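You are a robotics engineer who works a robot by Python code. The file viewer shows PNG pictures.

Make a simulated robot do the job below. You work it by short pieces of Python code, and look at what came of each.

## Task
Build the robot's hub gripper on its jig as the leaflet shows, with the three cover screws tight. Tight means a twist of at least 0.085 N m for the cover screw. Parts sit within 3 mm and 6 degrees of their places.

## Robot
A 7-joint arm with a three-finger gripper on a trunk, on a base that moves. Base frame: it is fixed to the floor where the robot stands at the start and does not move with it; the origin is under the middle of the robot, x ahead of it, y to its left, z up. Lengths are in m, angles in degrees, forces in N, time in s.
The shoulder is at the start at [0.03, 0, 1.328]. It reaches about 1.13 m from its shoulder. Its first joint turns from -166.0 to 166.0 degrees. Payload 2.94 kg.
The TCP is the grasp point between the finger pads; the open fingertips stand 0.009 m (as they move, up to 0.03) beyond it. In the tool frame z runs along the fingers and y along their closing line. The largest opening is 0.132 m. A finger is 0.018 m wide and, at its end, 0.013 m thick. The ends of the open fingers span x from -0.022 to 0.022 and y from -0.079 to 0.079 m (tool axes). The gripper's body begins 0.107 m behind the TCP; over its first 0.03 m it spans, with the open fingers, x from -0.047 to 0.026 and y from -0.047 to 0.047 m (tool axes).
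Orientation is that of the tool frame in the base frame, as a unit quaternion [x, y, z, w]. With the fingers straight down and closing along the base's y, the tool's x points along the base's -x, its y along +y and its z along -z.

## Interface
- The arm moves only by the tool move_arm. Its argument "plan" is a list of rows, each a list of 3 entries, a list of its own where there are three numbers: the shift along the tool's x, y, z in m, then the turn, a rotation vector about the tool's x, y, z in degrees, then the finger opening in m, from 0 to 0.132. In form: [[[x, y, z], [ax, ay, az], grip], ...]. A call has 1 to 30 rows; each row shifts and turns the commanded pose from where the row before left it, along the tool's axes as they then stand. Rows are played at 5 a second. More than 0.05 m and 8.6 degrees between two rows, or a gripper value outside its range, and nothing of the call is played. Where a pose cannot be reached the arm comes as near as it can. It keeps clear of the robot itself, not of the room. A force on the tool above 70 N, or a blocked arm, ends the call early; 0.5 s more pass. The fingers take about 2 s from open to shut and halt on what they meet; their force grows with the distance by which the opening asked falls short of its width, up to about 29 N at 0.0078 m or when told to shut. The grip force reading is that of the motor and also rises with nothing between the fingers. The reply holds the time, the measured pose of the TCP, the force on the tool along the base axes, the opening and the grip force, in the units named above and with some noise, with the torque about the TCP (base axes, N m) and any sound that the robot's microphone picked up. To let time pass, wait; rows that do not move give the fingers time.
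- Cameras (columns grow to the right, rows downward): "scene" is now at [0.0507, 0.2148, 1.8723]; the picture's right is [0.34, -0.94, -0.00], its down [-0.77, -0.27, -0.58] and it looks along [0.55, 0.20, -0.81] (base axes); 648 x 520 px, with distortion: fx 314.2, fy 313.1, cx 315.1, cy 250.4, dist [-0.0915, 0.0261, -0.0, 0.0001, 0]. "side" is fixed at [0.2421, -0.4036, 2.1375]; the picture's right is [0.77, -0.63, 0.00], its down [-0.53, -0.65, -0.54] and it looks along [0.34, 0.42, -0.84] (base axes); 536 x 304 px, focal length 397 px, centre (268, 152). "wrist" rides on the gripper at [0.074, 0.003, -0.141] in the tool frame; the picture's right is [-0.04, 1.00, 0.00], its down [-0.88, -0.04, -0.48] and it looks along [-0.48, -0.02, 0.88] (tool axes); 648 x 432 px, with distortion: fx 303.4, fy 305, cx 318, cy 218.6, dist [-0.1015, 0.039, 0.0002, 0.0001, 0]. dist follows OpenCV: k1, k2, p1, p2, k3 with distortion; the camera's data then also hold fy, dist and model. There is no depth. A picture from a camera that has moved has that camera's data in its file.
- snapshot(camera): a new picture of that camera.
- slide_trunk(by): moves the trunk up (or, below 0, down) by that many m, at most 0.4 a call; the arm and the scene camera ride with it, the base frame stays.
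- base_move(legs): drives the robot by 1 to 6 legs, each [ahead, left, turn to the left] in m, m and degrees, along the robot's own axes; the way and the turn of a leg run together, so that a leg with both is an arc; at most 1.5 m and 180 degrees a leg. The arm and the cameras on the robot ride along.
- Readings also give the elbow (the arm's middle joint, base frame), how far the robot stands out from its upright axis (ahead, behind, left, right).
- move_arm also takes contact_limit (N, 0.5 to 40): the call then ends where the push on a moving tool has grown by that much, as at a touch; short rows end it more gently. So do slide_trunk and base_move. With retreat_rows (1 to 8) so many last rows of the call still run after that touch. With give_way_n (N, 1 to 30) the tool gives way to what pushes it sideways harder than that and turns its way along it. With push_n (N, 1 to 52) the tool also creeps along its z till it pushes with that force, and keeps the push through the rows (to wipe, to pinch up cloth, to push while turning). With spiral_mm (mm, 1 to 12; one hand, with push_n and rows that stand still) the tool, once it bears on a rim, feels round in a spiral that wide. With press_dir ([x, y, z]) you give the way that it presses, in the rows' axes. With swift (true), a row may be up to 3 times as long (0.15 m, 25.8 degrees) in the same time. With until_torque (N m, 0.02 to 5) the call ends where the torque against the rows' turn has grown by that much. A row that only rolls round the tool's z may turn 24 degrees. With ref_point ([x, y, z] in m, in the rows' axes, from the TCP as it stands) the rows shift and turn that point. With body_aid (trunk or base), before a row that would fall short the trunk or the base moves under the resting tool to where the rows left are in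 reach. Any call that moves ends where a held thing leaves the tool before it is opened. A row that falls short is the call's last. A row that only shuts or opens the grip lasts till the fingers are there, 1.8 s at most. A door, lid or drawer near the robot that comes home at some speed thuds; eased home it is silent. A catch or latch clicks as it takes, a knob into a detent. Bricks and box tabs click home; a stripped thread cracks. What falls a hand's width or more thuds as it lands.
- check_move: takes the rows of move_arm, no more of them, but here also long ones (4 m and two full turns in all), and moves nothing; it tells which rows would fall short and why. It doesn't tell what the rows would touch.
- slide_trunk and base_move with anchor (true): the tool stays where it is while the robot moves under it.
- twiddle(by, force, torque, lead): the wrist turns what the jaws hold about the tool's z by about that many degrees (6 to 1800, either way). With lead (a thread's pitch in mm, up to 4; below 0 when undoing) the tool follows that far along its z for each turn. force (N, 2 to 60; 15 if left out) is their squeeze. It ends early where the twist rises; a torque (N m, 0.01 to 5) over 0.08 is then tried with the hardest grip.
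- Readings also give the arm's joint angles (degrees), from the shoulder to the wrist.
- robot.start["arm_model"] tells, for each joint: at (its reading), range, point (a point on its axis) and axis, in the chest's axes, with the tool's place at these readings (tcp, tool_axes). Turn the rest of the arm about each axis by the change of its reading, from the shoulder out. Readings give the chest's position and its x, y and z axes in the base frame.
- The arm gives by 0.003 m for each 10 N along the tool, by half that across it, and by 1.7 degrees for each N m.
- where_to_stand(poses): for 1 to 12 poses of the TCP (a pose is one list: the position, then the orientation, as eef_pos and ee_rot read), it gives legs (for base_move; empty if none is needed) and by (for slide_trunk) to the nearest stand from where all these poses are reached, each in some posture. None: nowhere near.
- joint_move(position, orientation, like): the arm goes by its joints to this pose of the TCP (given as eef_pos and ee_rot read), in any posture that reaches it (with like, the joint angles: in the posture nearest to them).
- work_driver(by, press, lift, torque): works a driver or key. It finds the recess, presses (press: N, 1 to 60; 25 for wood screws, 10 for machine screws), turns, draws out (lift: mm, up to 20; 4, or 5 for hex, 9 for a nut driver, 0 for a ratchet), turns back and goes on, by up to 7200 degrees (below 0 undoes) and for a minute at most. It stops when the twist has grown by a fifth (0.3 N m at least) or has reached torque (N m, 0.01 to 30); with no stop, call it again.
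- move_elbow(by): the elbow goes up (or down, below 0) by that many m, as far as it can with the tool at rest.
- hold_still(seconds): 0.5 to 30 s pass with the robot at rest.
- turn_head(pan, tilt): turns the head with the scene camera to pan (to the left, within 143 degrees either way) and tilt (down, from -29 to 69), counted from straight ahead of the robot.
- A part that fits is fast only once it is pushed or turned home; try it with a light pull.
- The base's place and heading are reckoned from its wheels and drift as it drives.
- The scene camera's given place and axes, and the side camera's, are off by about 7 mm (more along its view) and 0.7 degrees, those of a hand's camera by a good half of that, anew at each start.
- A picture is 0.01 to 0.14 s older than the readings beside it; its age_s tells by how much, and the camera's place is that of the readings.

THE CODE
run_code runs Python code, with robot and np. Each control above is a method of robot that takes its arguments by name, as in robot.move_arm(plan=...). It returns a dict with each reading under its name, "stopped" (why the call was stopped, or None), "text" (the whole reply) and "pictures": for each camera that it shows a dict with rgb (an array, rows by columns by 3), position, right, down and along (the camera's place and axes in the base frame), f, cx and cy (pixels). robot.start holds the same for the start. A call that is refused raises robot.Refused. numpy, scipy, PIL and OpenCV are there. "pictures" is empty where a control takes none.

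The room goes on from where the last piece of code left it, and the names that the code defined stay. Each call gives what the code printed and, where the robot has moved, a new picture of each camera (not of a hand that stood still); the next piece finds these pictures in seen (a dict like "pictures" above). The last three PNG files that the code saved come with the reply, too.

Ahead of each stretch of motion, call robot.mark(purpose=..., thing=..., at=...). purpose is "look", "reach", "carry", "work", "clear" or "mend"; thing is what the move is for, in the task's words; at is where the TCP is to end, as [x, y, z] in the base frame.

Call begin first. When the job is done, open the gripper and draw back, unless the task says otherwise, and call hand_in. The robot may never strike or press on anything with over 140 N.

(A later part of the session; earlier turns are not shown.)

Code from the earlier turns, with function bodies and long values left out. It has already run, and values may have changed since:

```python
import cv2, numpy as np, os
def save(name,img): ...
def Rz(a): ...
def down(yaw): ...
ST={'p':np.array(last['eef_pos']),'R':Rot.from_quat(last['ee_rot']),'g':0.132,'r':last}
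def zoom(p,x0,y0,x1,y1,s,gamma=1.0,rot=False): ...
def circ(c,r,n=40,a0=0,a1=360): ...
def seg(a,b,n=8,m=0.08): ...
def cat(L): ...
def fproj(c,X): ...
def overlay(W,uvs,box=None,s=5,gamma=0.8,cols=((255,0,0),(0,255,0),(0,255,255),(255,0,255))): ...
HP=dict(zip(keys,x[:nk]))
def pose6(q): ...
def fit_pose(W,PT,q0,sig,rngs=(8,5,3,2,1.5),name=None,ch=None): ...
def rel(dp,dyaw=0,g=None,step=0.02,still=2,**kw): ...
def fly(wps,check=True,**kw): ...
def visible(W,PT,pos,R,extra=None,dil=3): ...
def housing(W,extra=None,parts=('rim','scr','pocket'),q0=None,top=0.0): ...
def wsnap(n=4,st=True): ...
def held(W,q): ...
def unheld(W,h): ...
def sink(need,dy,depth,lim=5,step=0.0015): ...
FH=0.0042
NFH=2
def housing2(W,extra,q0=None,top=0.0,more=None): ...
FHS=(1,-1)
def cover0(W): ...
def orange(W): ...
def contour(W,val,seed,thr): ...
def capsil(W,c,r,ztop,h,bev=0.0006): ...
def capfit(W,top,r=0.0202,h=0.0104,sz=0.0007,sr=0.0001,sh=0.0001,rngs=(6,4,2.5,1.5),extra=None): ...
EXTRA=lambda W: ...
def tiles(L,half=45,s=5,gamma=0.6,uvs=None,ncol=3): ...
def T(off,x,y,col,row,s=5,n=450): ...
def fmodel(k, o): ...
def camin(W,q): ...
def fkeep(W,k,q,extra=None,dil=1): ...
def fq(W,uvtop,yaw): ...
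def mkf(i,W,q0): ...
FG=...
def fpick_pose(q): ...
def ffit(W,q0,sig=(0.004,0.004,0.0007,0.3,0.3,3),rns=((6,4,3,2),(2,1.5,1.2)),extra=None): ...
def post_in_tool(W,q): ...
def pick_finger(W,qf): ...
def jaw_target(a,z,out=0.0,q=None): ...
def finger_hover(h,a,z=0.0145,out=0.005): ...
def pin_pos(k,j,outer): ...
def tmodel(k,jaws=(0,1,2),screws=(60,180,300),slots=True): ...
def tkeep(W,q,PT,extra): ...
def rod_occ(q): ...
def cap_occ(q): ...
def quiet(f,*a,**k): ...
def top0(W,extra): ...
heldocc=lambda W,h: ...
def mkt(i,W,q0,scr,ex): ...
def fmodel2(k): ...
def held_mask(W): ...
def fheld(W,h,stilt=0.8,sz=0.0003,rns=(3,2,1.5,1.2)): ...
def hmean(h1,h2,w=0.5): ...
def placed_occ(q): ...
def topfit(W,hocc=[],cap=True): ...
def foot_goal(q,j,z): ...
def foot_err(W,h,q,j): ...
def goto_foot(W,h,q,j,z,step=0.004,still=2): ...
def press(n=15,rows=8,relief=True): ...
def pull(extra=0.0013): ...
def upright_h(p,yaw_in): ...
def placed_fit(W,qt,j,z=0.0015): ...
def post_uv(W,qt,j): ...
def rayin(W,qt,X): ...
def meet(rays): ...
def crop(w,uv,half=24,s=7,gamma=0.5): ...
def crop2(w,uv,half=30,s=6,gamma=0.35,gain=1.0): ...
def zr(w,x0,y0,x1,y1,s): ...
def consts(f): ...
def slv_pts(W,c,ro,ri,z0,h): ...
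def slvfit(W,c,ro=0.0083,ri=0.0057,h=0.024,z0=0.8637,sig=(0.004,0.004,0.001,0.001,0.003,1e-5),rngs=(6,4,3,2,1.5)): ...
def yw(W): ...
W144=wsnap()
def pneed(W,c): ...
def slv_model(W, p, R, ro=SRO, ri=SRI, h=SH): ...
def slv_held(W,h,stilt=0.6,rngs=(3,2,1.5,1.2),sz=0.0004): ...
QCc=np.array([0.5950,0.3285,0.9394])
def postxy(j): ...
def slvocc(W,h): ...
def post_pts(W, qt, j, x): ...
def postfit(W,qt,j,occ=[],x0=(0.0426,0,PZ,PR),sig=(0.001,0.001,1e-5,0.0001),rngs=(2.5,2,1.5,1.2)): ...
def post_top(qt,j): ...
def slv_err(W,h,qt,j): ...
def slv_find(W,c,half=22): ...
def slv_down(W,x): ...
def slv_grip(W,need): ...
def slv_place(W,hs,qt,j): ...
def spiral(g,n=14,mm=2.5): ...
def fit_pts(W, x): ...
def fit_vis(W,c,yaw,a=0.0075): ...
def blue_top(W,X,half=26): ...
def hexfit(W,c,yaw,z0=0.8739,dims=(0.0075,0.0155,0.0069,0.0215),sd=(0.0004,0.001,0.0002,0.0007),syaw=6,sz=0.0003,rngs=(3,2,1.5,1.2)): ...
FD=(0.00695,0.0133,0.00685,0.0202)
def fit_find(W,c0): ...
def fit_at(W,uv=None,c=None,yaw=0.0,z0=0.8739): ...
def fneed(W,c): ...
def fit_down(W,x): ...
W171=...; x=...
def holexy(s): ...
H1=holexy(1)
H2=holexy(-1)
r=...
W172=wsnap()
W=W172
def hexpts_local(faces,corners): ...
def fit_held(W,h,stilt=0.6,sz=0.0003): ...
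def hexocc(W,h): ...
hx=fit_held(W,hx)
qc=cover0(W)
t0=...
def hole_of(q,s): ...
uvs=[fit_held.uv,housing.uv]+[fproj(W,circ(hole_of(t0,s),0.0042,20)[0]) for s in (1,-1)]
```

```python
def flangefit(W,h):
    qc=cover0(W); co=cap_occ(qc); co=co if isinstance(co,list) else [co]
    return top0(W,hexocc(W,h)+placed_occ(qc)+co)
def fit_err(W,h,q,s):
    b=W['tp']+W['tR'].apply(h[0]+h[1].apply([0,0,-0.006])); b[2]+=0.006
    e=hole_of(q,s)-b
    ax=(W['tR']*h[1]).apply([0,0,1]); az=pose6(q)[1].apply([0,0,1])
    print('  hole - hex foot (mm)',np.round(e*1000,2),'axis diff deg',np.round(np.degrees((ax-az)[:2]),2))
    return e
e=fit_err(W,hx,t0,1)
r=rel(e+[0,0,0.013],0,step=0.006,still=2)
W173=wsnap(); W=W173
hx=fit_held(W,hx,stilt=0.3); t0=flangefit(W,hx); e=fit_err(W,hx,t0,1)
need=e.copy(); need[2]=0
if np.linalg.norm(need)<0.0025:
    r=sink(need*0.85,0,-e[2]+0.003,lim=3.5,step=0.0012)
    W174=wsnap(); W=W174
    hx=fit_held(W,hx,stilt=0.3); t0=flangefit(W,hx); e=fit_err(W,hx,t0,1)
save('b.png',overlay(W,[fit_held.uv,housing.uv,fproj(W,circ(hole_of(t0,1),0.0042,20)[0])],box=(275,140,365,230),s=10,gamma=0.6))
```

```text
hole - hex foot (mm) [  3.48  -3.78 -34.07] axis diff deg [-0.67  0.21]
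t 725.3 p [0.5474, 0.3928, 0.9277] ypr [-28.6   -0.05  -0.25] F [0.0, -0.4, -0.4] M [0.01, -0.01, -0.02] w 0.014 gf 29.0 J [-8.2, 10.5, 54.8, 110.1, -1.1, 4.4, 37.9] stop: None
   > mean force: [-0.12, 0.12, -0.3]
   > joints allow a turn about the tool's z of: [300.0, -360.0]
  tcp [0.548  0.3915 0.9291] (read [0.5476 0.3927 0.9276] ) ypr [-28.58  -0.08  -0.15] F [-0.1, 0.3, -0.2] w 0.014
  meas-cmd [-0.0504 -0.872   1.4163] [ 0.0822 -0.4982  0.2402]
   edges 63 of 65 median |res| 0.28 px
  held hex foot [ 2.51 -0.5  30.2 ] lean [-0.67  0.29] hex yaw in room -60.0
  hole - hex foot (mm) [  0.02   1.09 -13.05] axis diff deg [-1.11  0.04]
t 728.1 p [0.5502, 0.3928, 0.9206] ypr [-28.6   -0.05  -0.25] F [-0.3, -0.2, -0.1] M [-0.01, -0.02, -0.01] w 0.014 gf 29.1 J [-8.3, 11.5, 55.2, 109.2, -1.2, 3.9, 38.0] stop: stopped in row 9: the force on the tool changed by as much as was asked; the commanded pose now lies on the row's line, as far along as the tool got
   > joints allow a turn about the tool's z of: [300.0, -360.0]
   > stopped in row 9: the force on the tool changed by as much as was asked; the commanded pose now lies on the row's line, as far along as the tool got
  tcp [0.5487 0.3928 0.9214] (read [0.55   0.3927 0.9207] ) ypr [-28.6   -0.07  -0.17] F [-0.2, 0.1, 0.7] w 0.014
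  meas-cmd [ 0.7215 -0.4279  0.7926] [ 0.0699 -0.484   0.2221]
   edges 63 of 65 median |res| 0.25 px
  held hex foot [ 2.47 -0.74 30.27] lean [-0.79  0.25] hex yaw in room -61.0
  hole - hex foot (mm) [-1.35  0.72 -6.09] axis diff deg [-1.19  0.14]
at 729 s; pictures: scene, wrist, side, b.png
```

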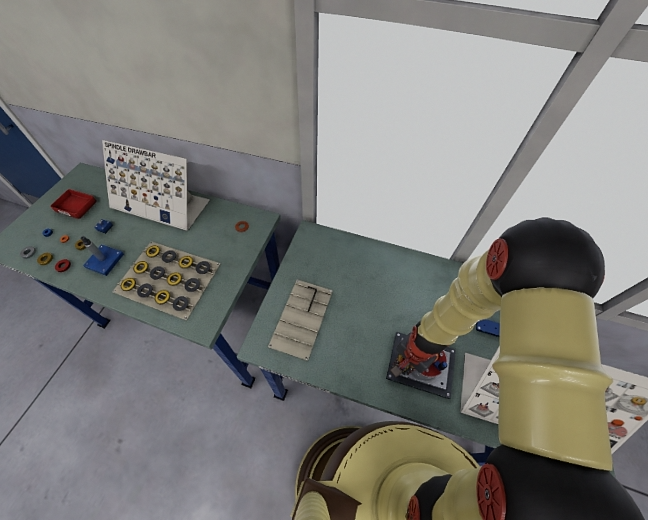

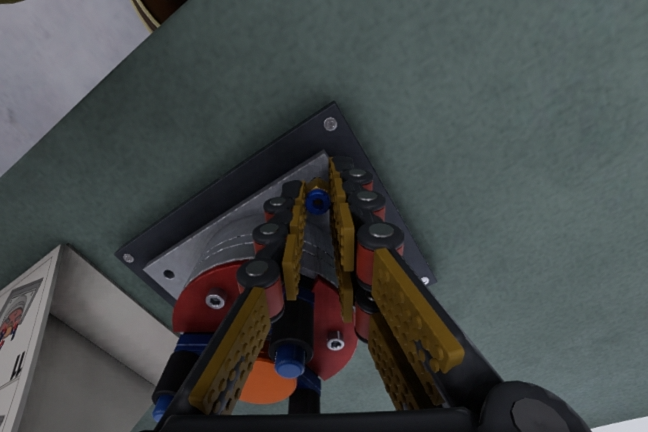

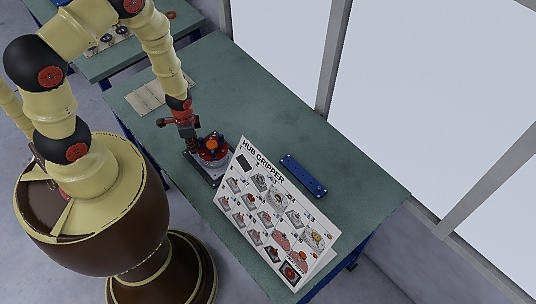

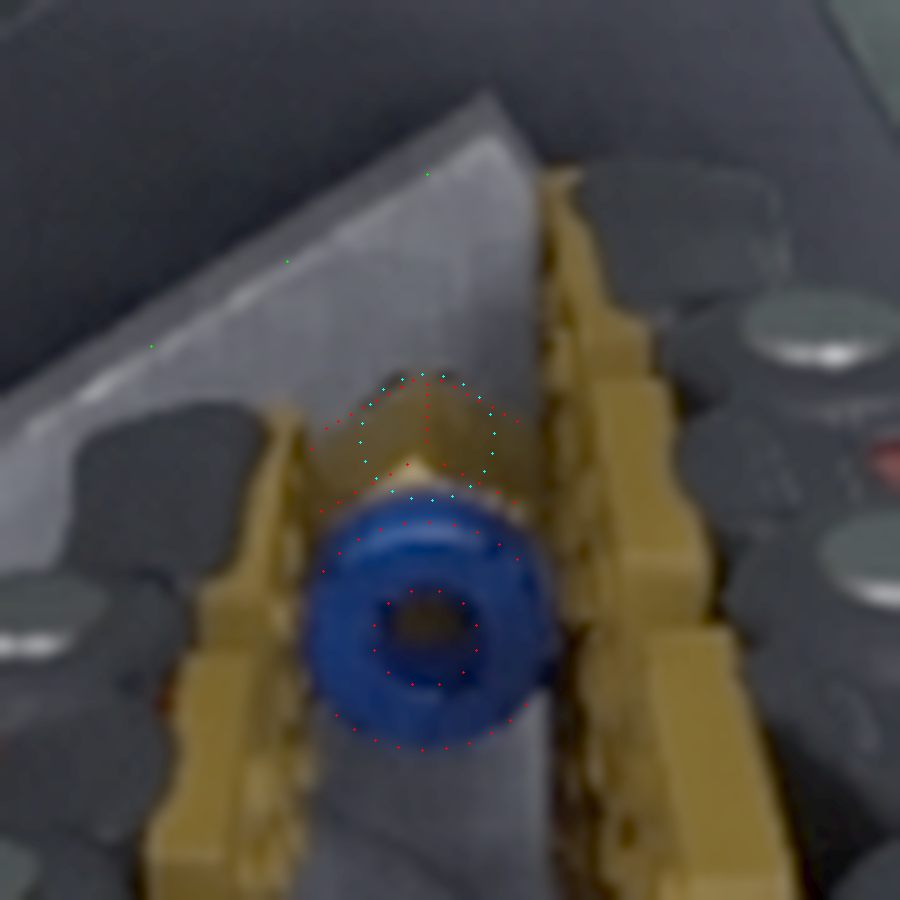

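```python
need=e.copy(); need[2]=0
r=sink(need*0.9,0,0.009,lim=4,step=0.001)
W175=wsnap(); W=W175
hx=fit_held(W,hx,stilt=0.3); t0=flangefit(W,hx); e=fit_err(W,hx,t0,1)
save('b.png',overlay(W,[fit_held.uv,housing.uv,fproj(W,circ(hole_of(t0,1),0.0042,20)[0])],box=(275,140,365,230),s=10,gamma=0.6))
```

```text
t 729.6 p [0.5471, 0.3944, 0.919] ypr [-28.49   0.03  -0.11] F [1.1, -1.0, 2.0] M [-0.08, 0.0, 0.0] w 0.014 gf 28.3 J [-8.5, 11.4, 55.3, 109.2, -2.2, 3.8, 39.3] stop: stopped in row 2: the force on the tool changed by as much as was asked; the commanded pose now lies on the row's line, as far along as the tool got
   > joints allow a turn about the tool's z of: [290.0, -360.0]
   > stopped in row 2: the force on the tool changed by as much as was asked; the commanded pose now lies on the row's line, as far along as the tool got
  tcp [0.5485 0.394  0.9213] (read [0.547  0.3944 0.9191] ) ypr [-28.52  -0.2   -0.07] F [1.9, -1.6, 1.7] w 0.014
  meas-cmd [1.8923 0.1415 2.2841] [ 0.1628 -0.6205  0.2999]
   edges 66 of 67 median |res| 0.25 px
  held hex foot [ 2.25 -0.63 30.42] lean [-1.04  0.23] hex yaw in room -59.9
  hole - hex foot (mm) [-0.39  0.05 -6.12] axis diff deg [-1.53  0.19]
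at 730 s; pictures: scene, wrist, side, b.png
```

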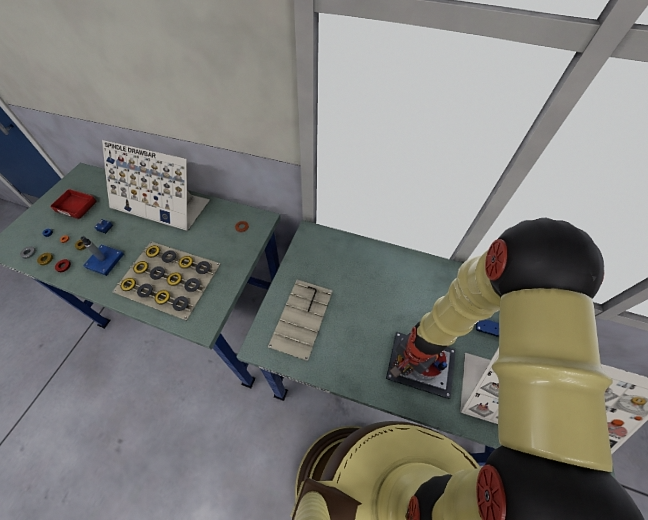

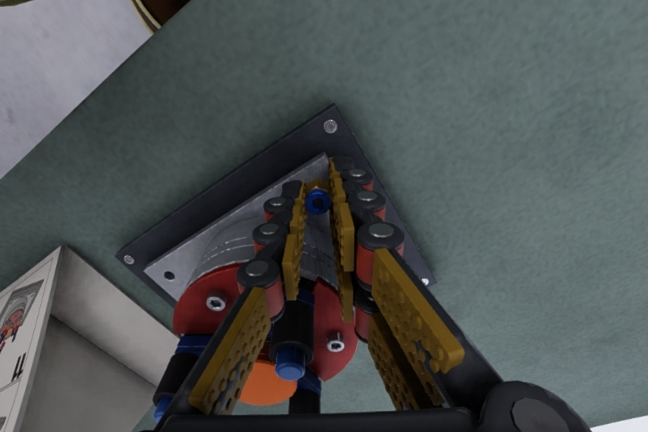

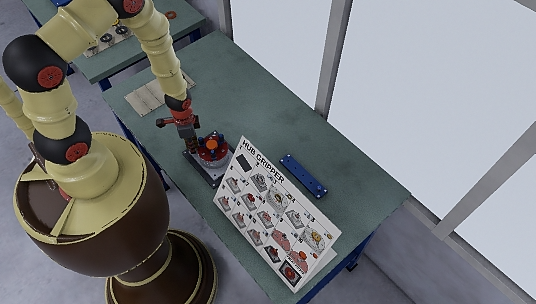

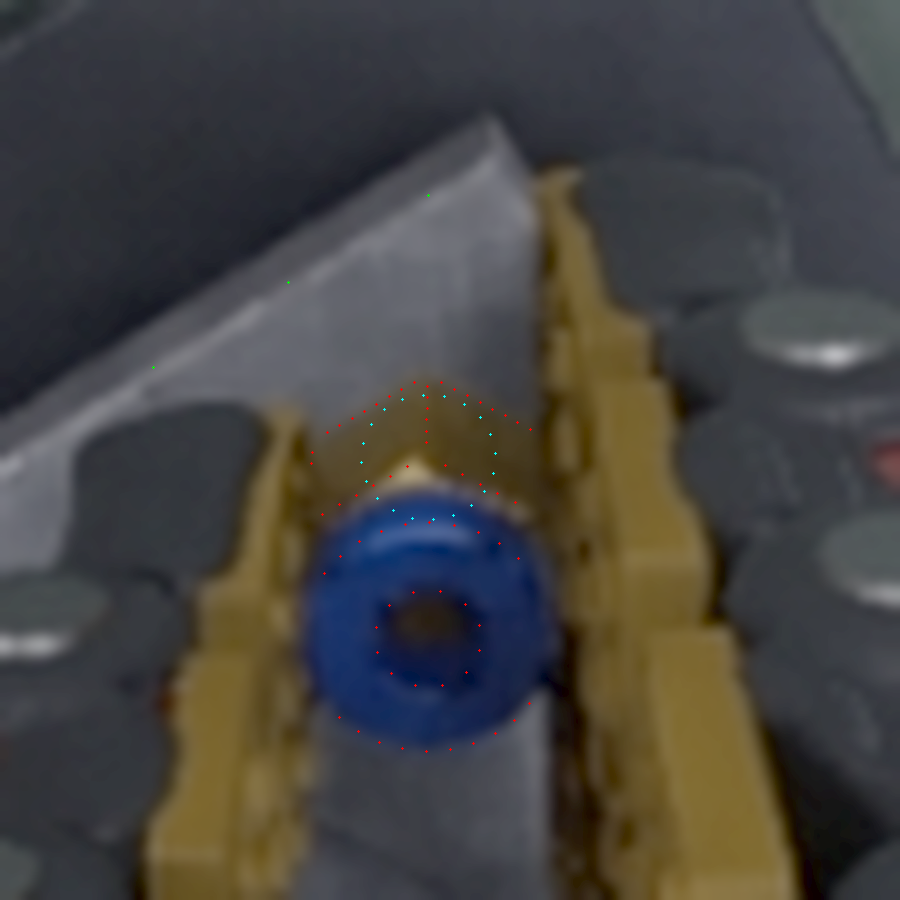

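```python
hx=(np.array([0.0026,-0.00065,0.0301]),held(W171,np.r_[0,0,0,0,0,0.6])[1])
r=sink(np.array([0.0002,-0.0002,0]),0,0.009,lim=6,step=0.001)
W176=wsnap(); W=W176
h2=fit_held(W,hx,stilt=0.3); t0=flangefit(W,h2); e=fit_err(W,h2,t0,1)
save('b.png',overlay(W,[fit_held.uv,housing.uv,fproj(W,circ(hole_of(t0,1),0.0042,20)[0])],box=(275,140,365,230),s=10,gamma=0.6))
```

```text
t 731.5 p [0.5469, 0.3949, 0.9222] ypr [-28.49  -0.08  -0.14] F [0.3, -1.2, 2.2] M [-0.02, -0.02, 0.03] w 0.014 gf 29.4 J [-8.6, 11.3, 55.3, 109.3, -1.8, 3.9, 38.9] stop: stopped in row 4: the force on the tool changed by as much as was asked; the commanded pose now lies on the row's line, as far along as the tool got
   > joints allow a turn about the tool's z of: [290.0, -360.0]
   > stopped in row 4: the force on the tool changed by as much as was asked; the commanded pose now lies on the row's line, as far along as the tool got
  tcp [0.5482 0.3943 0.9228] (read [0.547  0.3947 0.9221] ) ypr [-28.66   0.    -0.05] F [0.1, -0.9, 2.0] w 0.014
  meas-cmd [1.503  0.6621 0.6424] [ 0.1832 -0.4182  0.1606]
   edges 63 of 66 median |res| 0.36 px
  held hex foot [ 2.44 -0.7  30.28] lean [-0.38 -0.15] hex yaw in room -58.5
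  hole - hex foot (mm) [ 0.08 -0.62 -6.9 ] axis diff deg [-0.57  0.19]
at 732 s; pictures: scene, wrist, side, b.png
```

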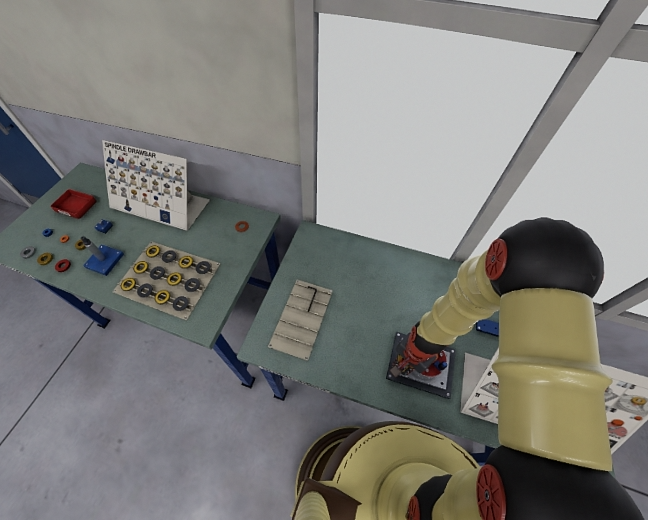

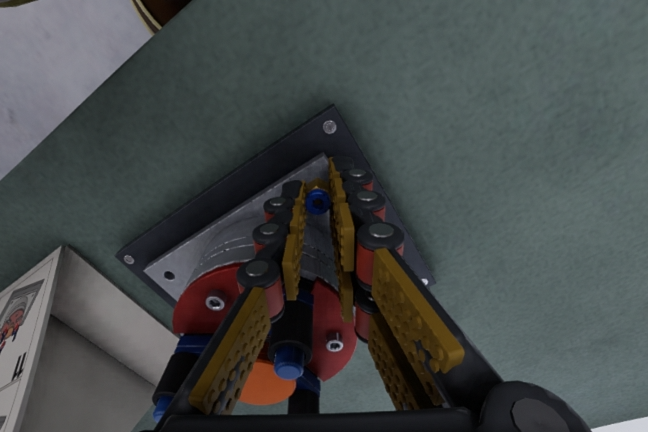

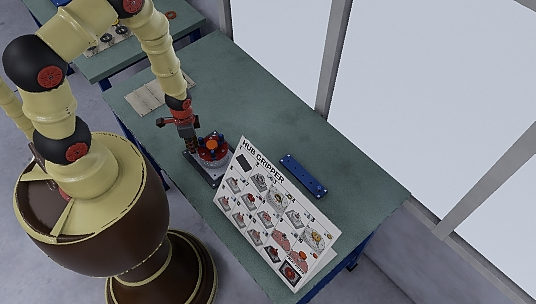

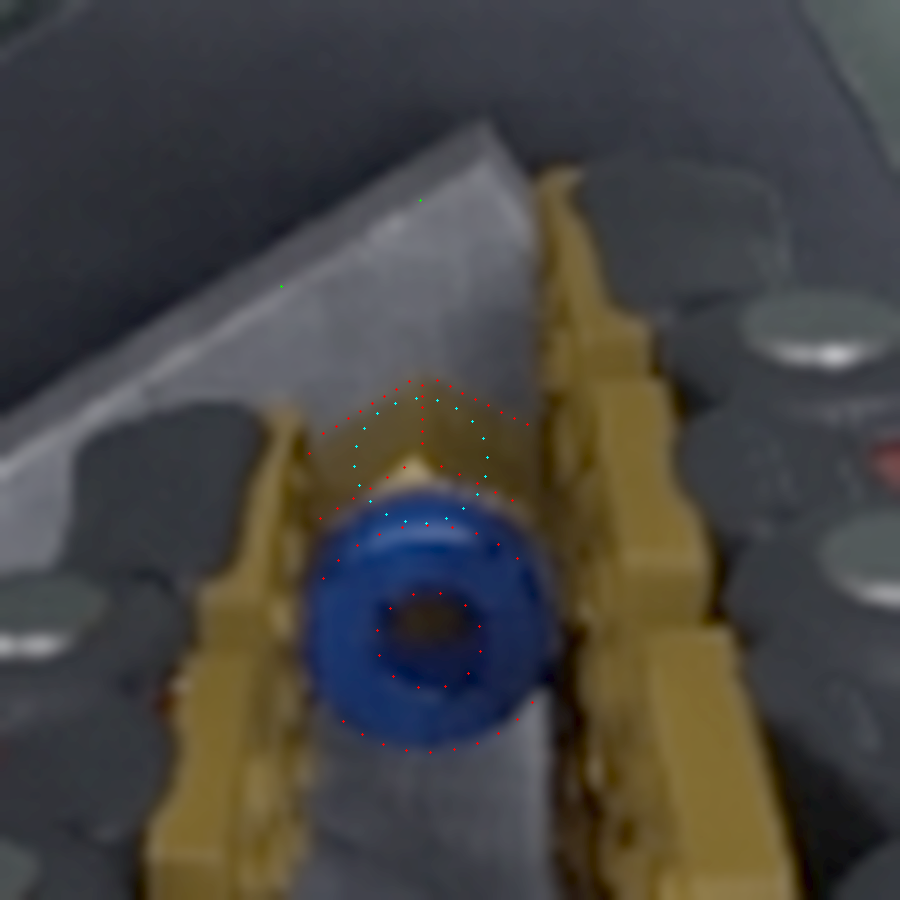

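```python
robot.mark(purpose='work',thing='fitting',at=[H1[0],H1[1],0.9146])
r=spiral(0.003,14,2.0)
W177=wsnap(); W=W177
h2=fit_held(W,hx,stilt=0.3); t0=flangefit(W,h2); e=fit_err(W,h2,t0,1)
save('b.png',overlay(W,[fit_held.uv,housing.uv,fproj(W,circ(hole_of(t0,1),0.0042,20)[0])],box=(275,140,365,230),s=10,gamma=0.6))
```

```text
spiral t 735.7 p [0.5476, 0.3935, 0.9136] yaw -28.7 F [-1.5, 0.9, 3.2] M [0.03, 0.06, -0.05] w 0.014 gf 29.0 stopped in row 3: it sank and bears again, or is held from two sides; the commanded pose is now the measured one 
['mean force: [0.28, -2.2, 7.15]', 'the tool went since the first touch: [0.0005, -0.0012, -0.0073]', 'heard: snap']
  tcp [0.5476 0.3926 0.9136] (read [0.5476 0.3935 0.9136] ) ypr [-28.7   -0.02  -0.25] F [-1.1, 2.0, 1.6] w 0.014
  meas-cmd [-0.0158 -0.9189  0.0061] [-0.0856  0.1692  0.0148]
   edges 61 of 66 median |res| 0.26 px
  held hex foot [ 2.53 -0.65 30.23] lean [-0.23 -0.19] hex yaw in room -58.1
  hole - hex foot (mm) [-0.57  0.82  0.75] axis diff deg [-0.43  0.35]
at 736 s; pictures: scene, wrist, side, b.png
```

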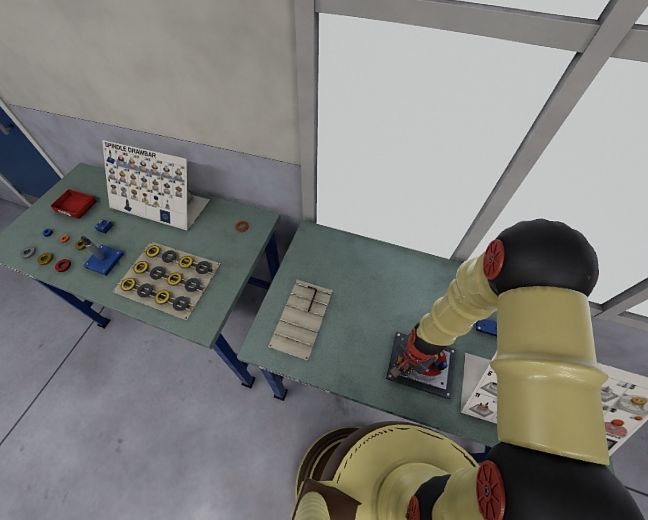

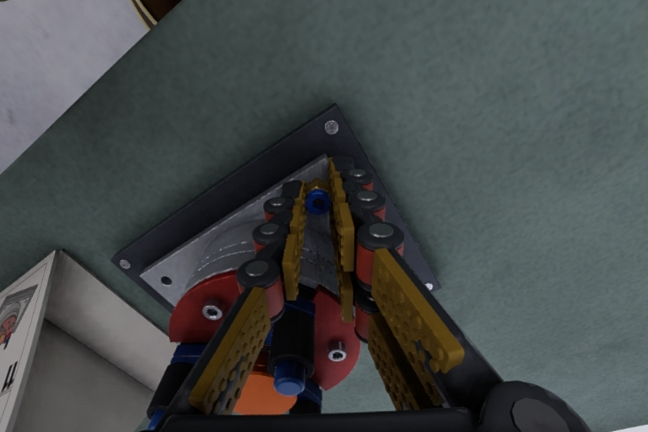

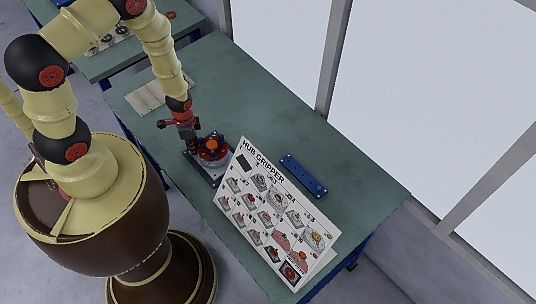

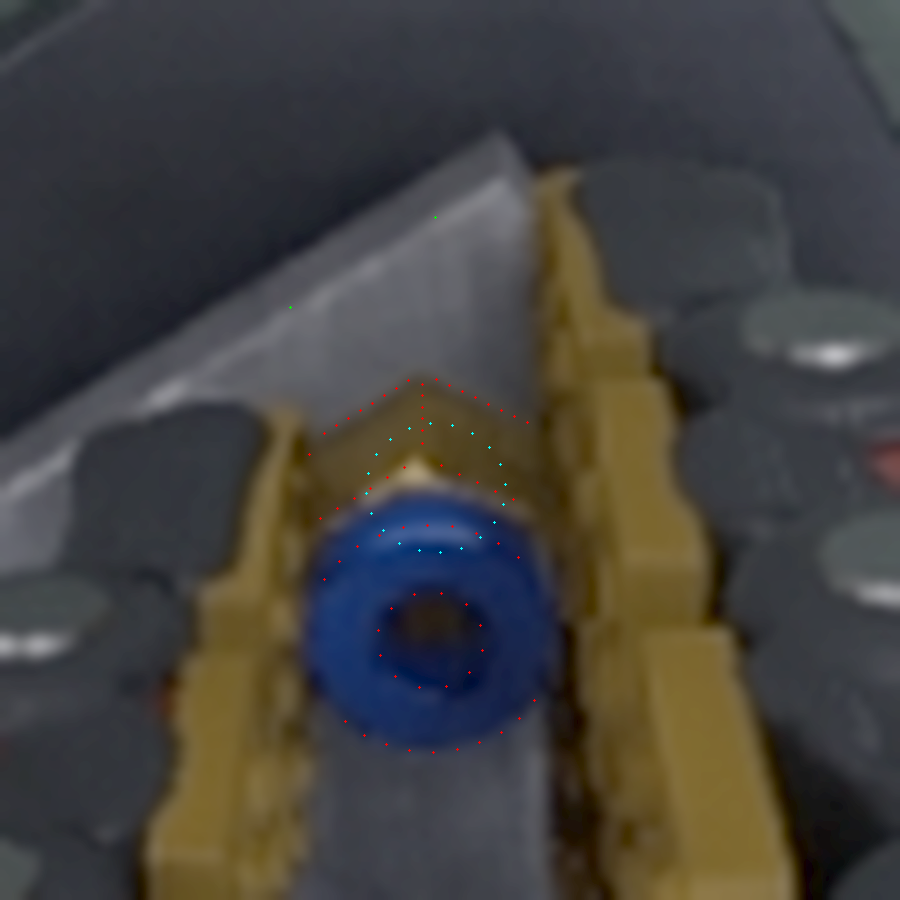

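```python
ok=pull(0.0010); print('holds',ok)
save('a.png',zoom(W172,160,260,360,420,6,0.5))
save('b.png',zoom(W174,140,280,360,430,6,0.5))
```

```text
pull t 737.1 p [0.548, 0.3925, 0.9154] yaw -28.7 F [-1.0, 0.5, 0.7] M [0.01, 0.04, 0.02] w 0.014 gf 28.7 None 
  mean [-0.88, 1.15, -0.04] rose 1.8 mm ['heard: pop']
holds False
at 737 s; pictures: scene, wrist, side, a.png, b.png
```

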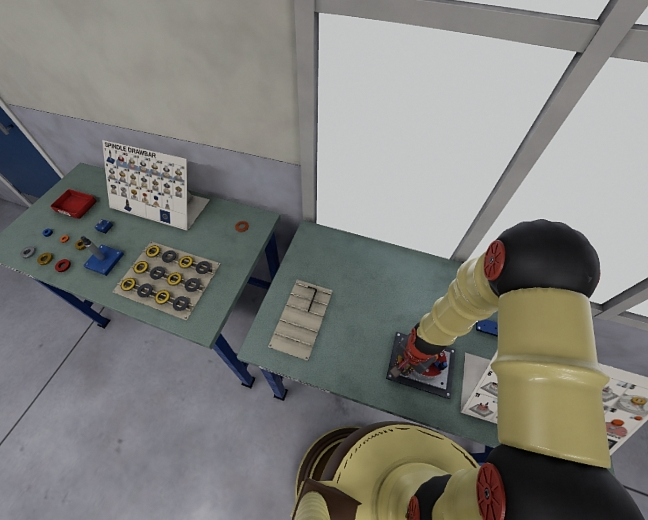

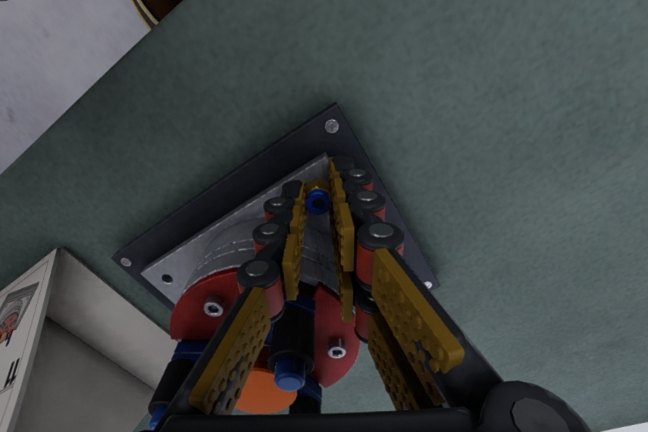

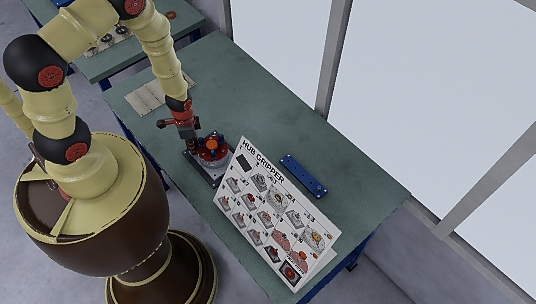

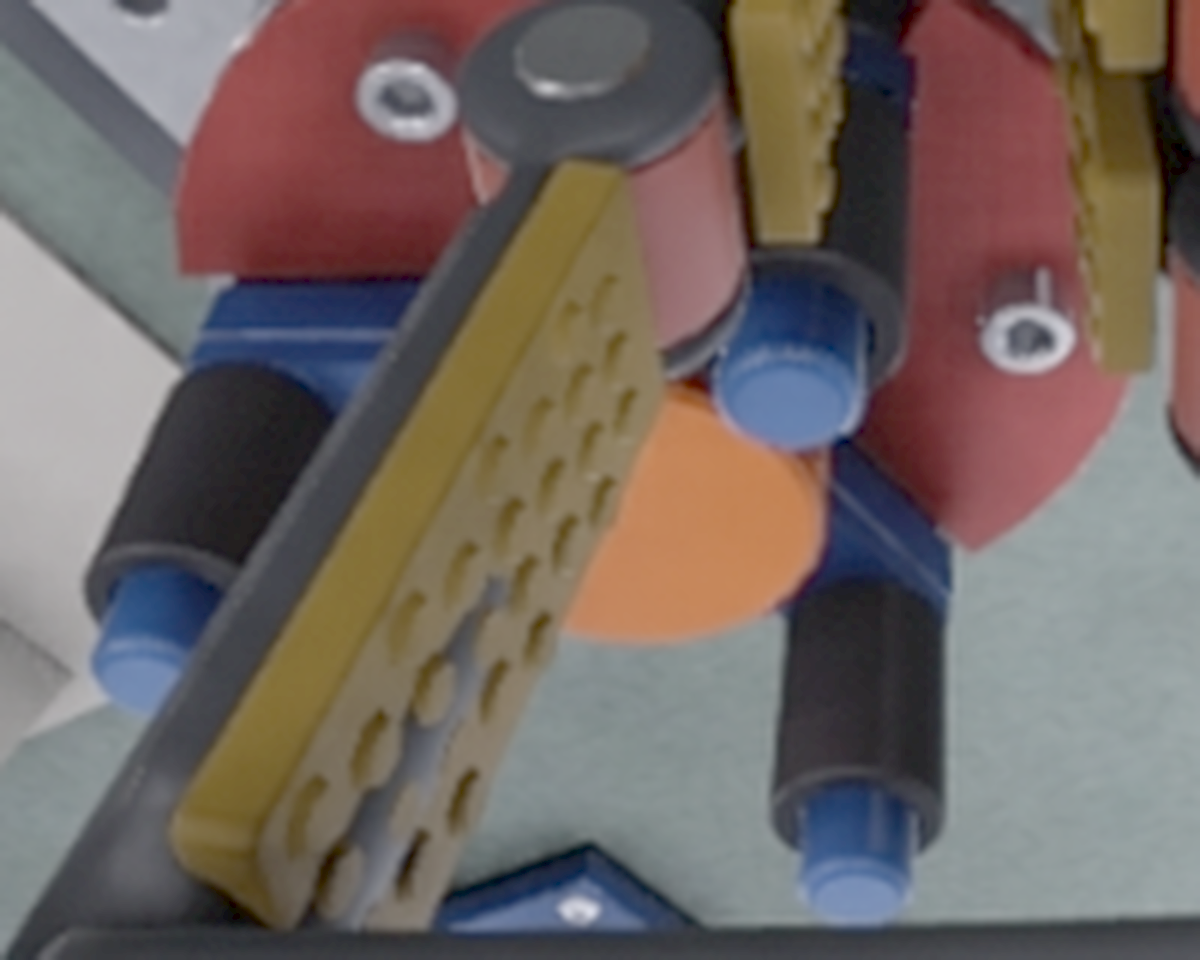

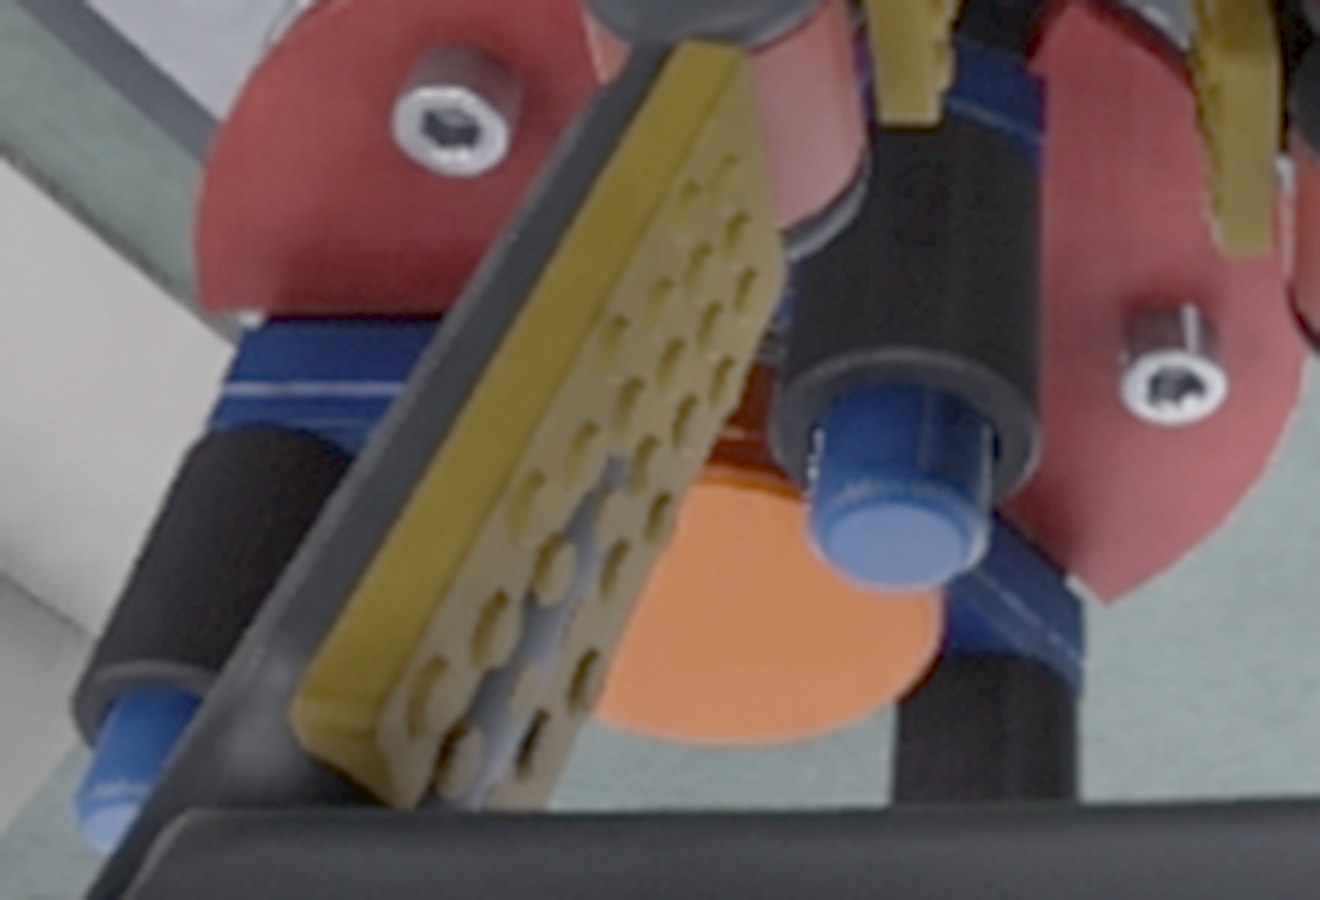

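```python
print(FG)
def finger_wire(W,q,j,rad=0.0355,zf=0.0015,zs=0.0135):
    p,R=pose6(q); Rj=R*Rz(120*j); L=[]
    for z in (zf,zf+0.011):
        c=[(rad-0.0135,-0.0087,z),(rad+0.0135,-0.0087,z),(rad+0.0135,0.0087,z),(rad-0.0135,0.0087,z)]
        for k in range(4): L.append(seg(c[k],c[(k+1)%4],10,0.0))
    foot=fproj(W,p+Rj.apply(cat(L)[0]))
    sl=fproj(W,p+Rj.apply(cat([circ((rad+0.007,0,zs),0.0095,36),circ((rad+0.007,0,zs+0.023),0.0095,36),circ((rad+0.007,0,0.0453),0.005,24)])[0]))
    return foot,sl
out=[]
for w,nm,box in ((W172,'a.png',(160,260,360,420)),(W174,'b.png',(140,280,360,430))):
    q=flangefit(w,hx); print(q)
    f=[finger_wire(w,q,j) for j in range(3)]
    p_,R_=pose6(q)
    save(nm,overlay(w,[np.vstack([a[0] for a in f]),np.vstack([a[1] for a in f]),fproj(w,p_+R_.apply(circ((0,0,0),0.055,120)[0]))],box=box,s=6,gamma=0.5))
save('c.png',zoom(W144,490,310,648,432,8,0.5))
```

```text
{'a': 0.0129, 'b': 0.008, 'hf': 0.011, 'px': 0.007, 'rp': 0.0056, 'H': 0.0438}
[ 0.5941  0.3288  0.9391 -0.1758  0.3154  1.5356]
[ 0.5933  0.3288  0.9401 -0.1812  0.3079  1.4826]
at 737 s; pictures: a.png, b.png, c.png
```

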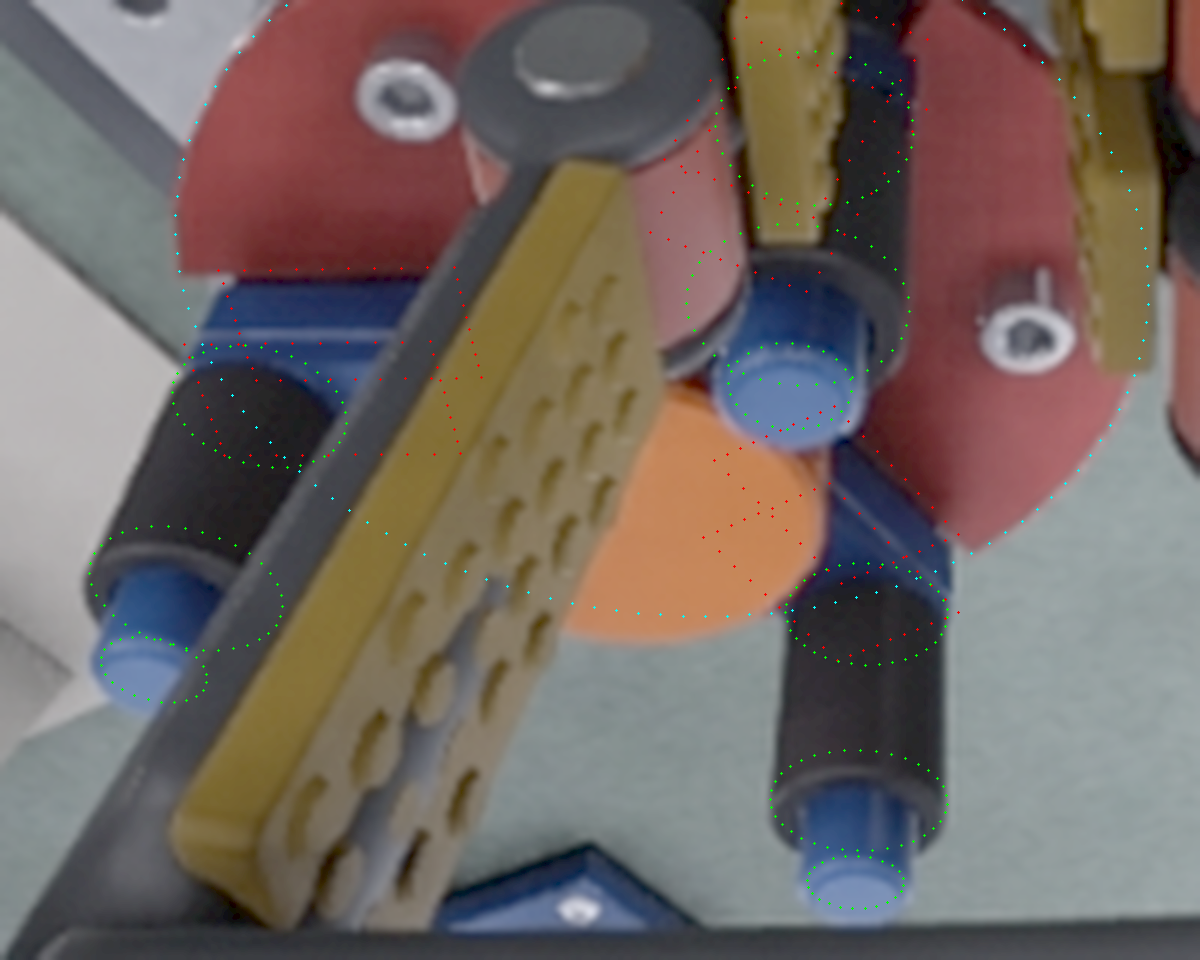

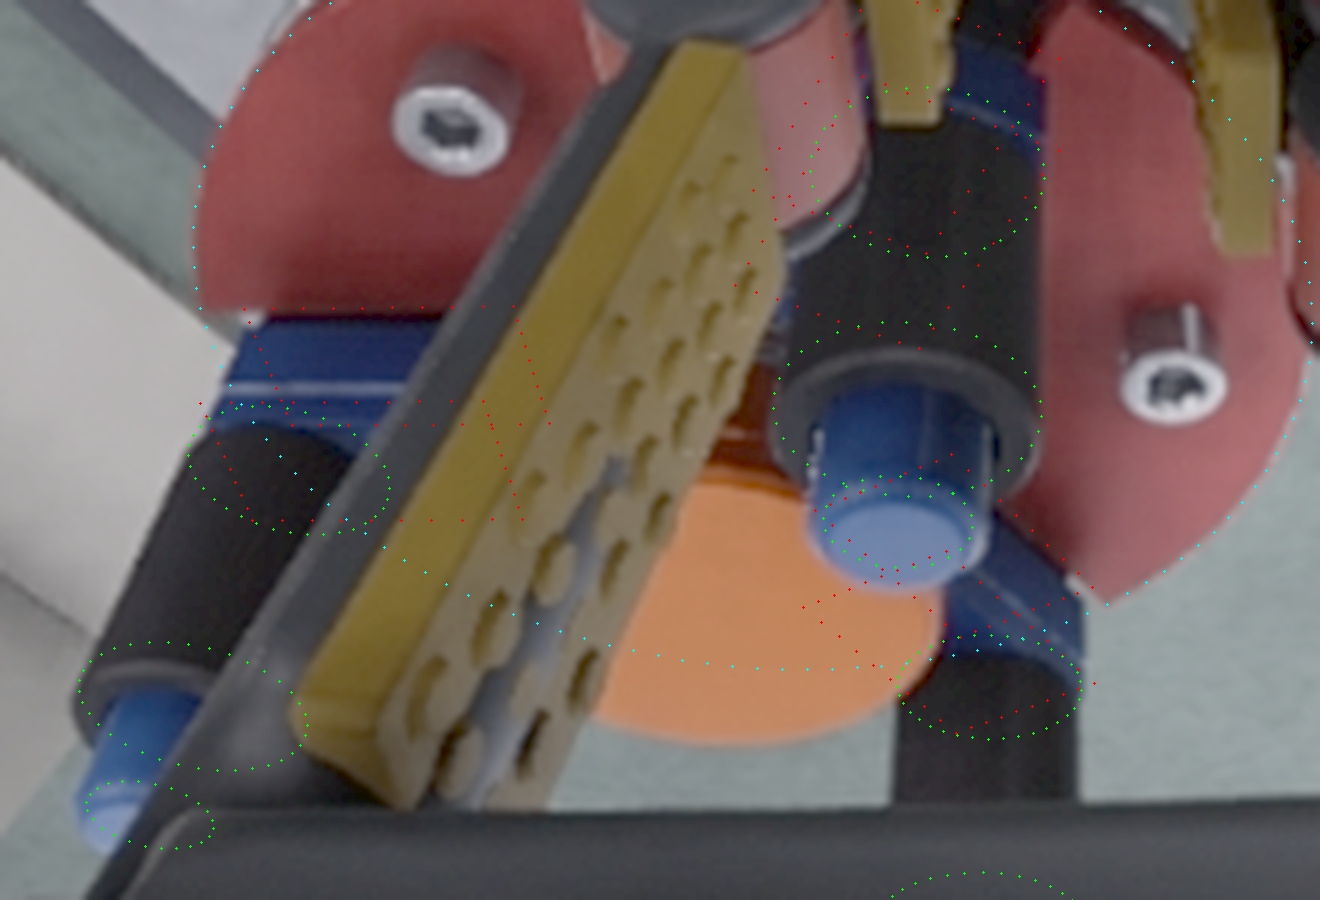

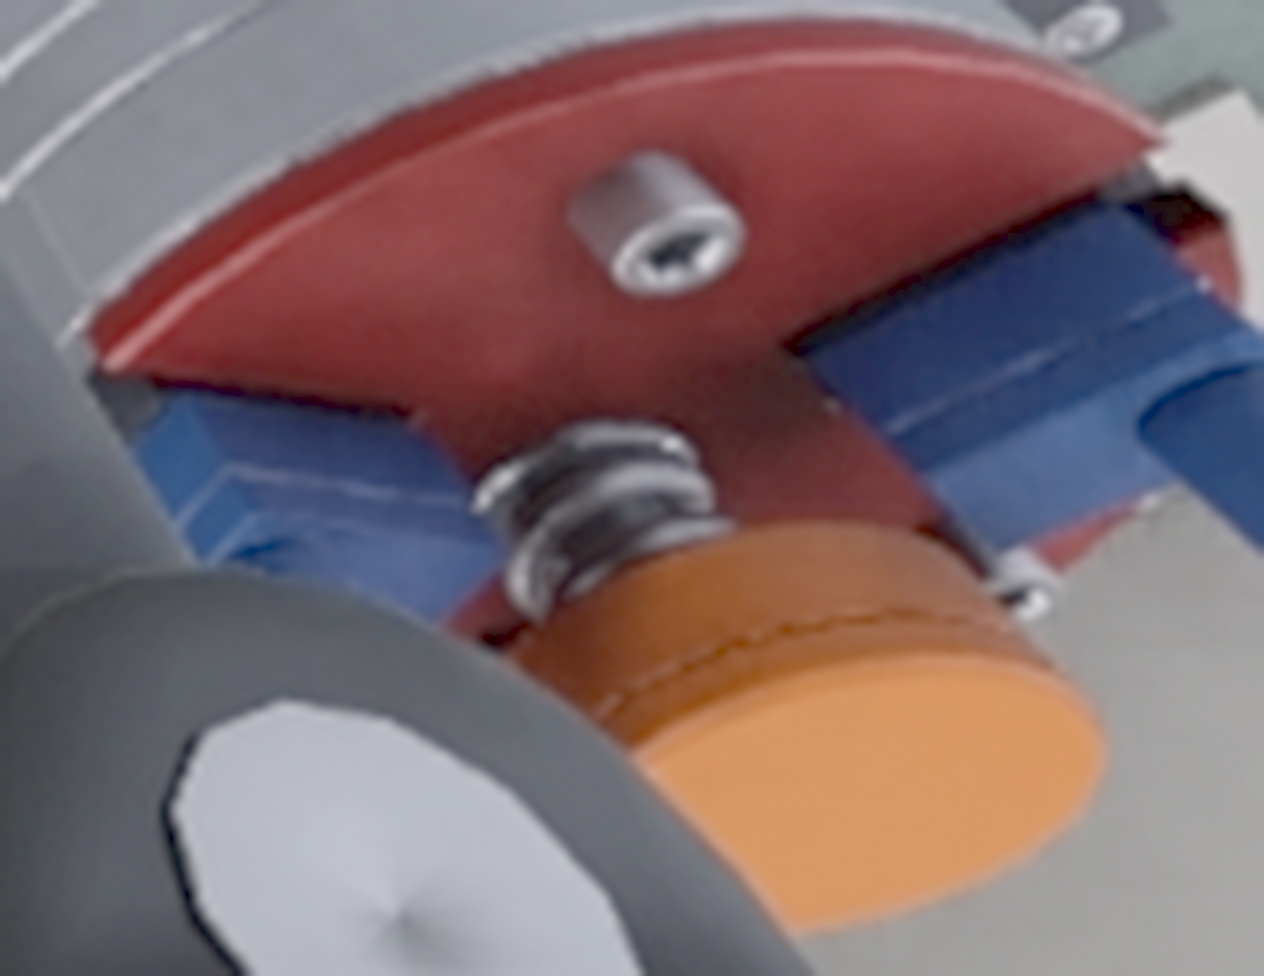

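```python
robot.mark(purpose='mend',thing='fitting',at=[H1[0],H1[1],0.9146])
_=quiet(wsnap)
r=rel([-0.0006,0.0008,0.0085],0,step=0.003,still=2)
W178=wsnap(); W=W178
h2=fit_held(W,hx,stilt=0.3); t0=flangefit(W,h2); e=fit_err(W,h2,t0,1)
need=e.copy(); need[2]=0
r=sink(need*0.8,0,-e[2]+0.003,lim=4,step=0.0012)
print([l for l in r['text'].splitlines() if 'heard' in l])
W179=wsnap(); W=W179
h2=fit_held(W,hx,stilt=0.3); t0=flangefit(W,h2); e=fit_err(W,h2,t0,1)
```

```text
t 738.8 p [0.5477, 0.3923, 0.9236] ypr [-28.6   -0.22  -0.53] F [-0.1, 0.6, -0.4] M [0.0, -0.07, 0.01] w 0.014 gf 28.7 J [-8.5, 10.5, 55.9, 109.1, -5.4, 4.2, 42.5] stop: None
   > mean force: [-0.13, 0.21, 0.37]
   > joints allow a turn about the tool's z of: [130.0, -360.0]
  tcp [0.5488 0.3916 0.9247] (read [0.5476 0.3922 0.9236] ) ypr [-28.67  -0.12  -0.51] F [0.0, -0.3, -0.1] w 0.014
  meas-cmd [ 1.8219 -2.6917  2.583 ] [-0.3472  0.0785  0.0384]
   edges 66 of 66 median |res| 0.30 px
  held hex foot [ 2.6  -0.3  30.15] lean [-0.06 -0.12] hex yaw in room -58.4
  hole - hex foot (mm) [-0.66  1.14 -8.58] axis diff deg [-0.42  0.46]
t 741.0 p [0.5476, 0.3947, 0.9213] ypr [-28.6   -0.36  -0.45] F [0.3, -0.4, 0.9] M [-0.03, -0.02, 0.01] w 0.014 gf 28.6 J [-8.7, 10.6, 56.4, 108.6, -5.9, 4.0, 43.3] stop: stopped in row 6: the force on the tool changed by as much as was asked; the commanded pose now lies on the row's line, as far along as the tool got
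   > joints allow a turn about the tool's z of: [130.0, -360.0]
   > stopped in row 6: the force on the tool changed by as much as was asked; the commanded pose now lies on the row's line, as far along as the tool got
[]
  tcp [0.5491 0.3938 0.9209] (read [0.5473 0.3944 0.921 ] ) ypr [-28.65  -0.2   -0.36] F [0.2, -1.8, 1.0] w 0.014
  meas-cmd [ 2.6617 -1.4755 -0.421 ] [-0.1946 -0.0078  0.0636]
   edges 66 of 66 median |res| 0.35 px
  held hex foot [ 2.47 -0.44 30.23] lean [-0.23 -0.2 ] hex yaw in room -56.4
  hole - hex foot (mm) [-0.53 -0.06 -5.79] axis diff deg [-0.61  0.47]
at 742 s; pictures: scene, wrist, side
```

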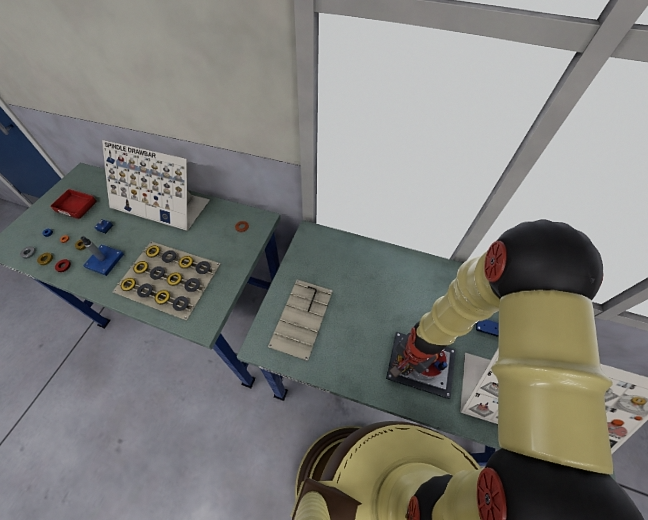

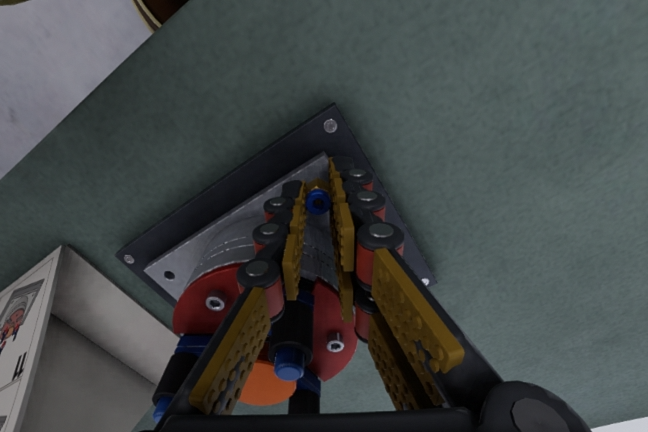

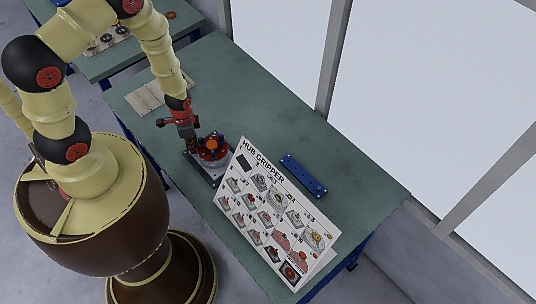

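```python
r=sink(np.array([0.0,-0.0005,0]),0,0.009,lim=6,step=0.001)
print([l for l in r['text'].splitlines() if 'heard' in l])
W180=wsnap(); W=W180
h2=fit_held(W,hx,stilt=0.3); t0=flangefit(W,h2); e=fit_err(W,h2,t0,1)
```

```text
t 743.4 p [0.5472, 0.3951, 0.9205] ypr [-28.6   -0.22  -0.53] F [-0.1, -2.1, 1.4] M [-0.08, -0.02, 0.01] w 0.014 gf 28.9 J [-8.8, 10.5, 56.7, 108.3, -6.6, 4.2, 44.0] stop: stopped in row 4: the force on the tool changed by as much as was asked; the commanded pose now lies on the row's line, as far along as the tool got
   > joints allow a turn about the tool's z of: [130.0, -360.0]
   > stopped in row 4: the force on the tool changed by as much as was asked; the commanded pose now lies on the row's line, as far along as the tool got
[]
  tcp [0.5492 0.3936 0.9207] (read [0.547  0.3951 0.9206] ) ypr [-28.66  -0.29  -0.38] F [0.7, -0.6, 1.4] w 0.014
  meas-cmd [ 2.6797 -1.1629  0.1952] [-0.2145 -0.0986  0.0558]
   edges 65 of 66 median |res| 0.36 px
  held hex foot [ 2.42 -0.5  30.27] lean [-0.29 -0.17] hex yaw in room -57.3
  hole - hex foot (mm) [-0.65  0.2  -5.51] axis diff deg [-0.76  0.49]
at 744 s; pictures: scene, wrist, side
```

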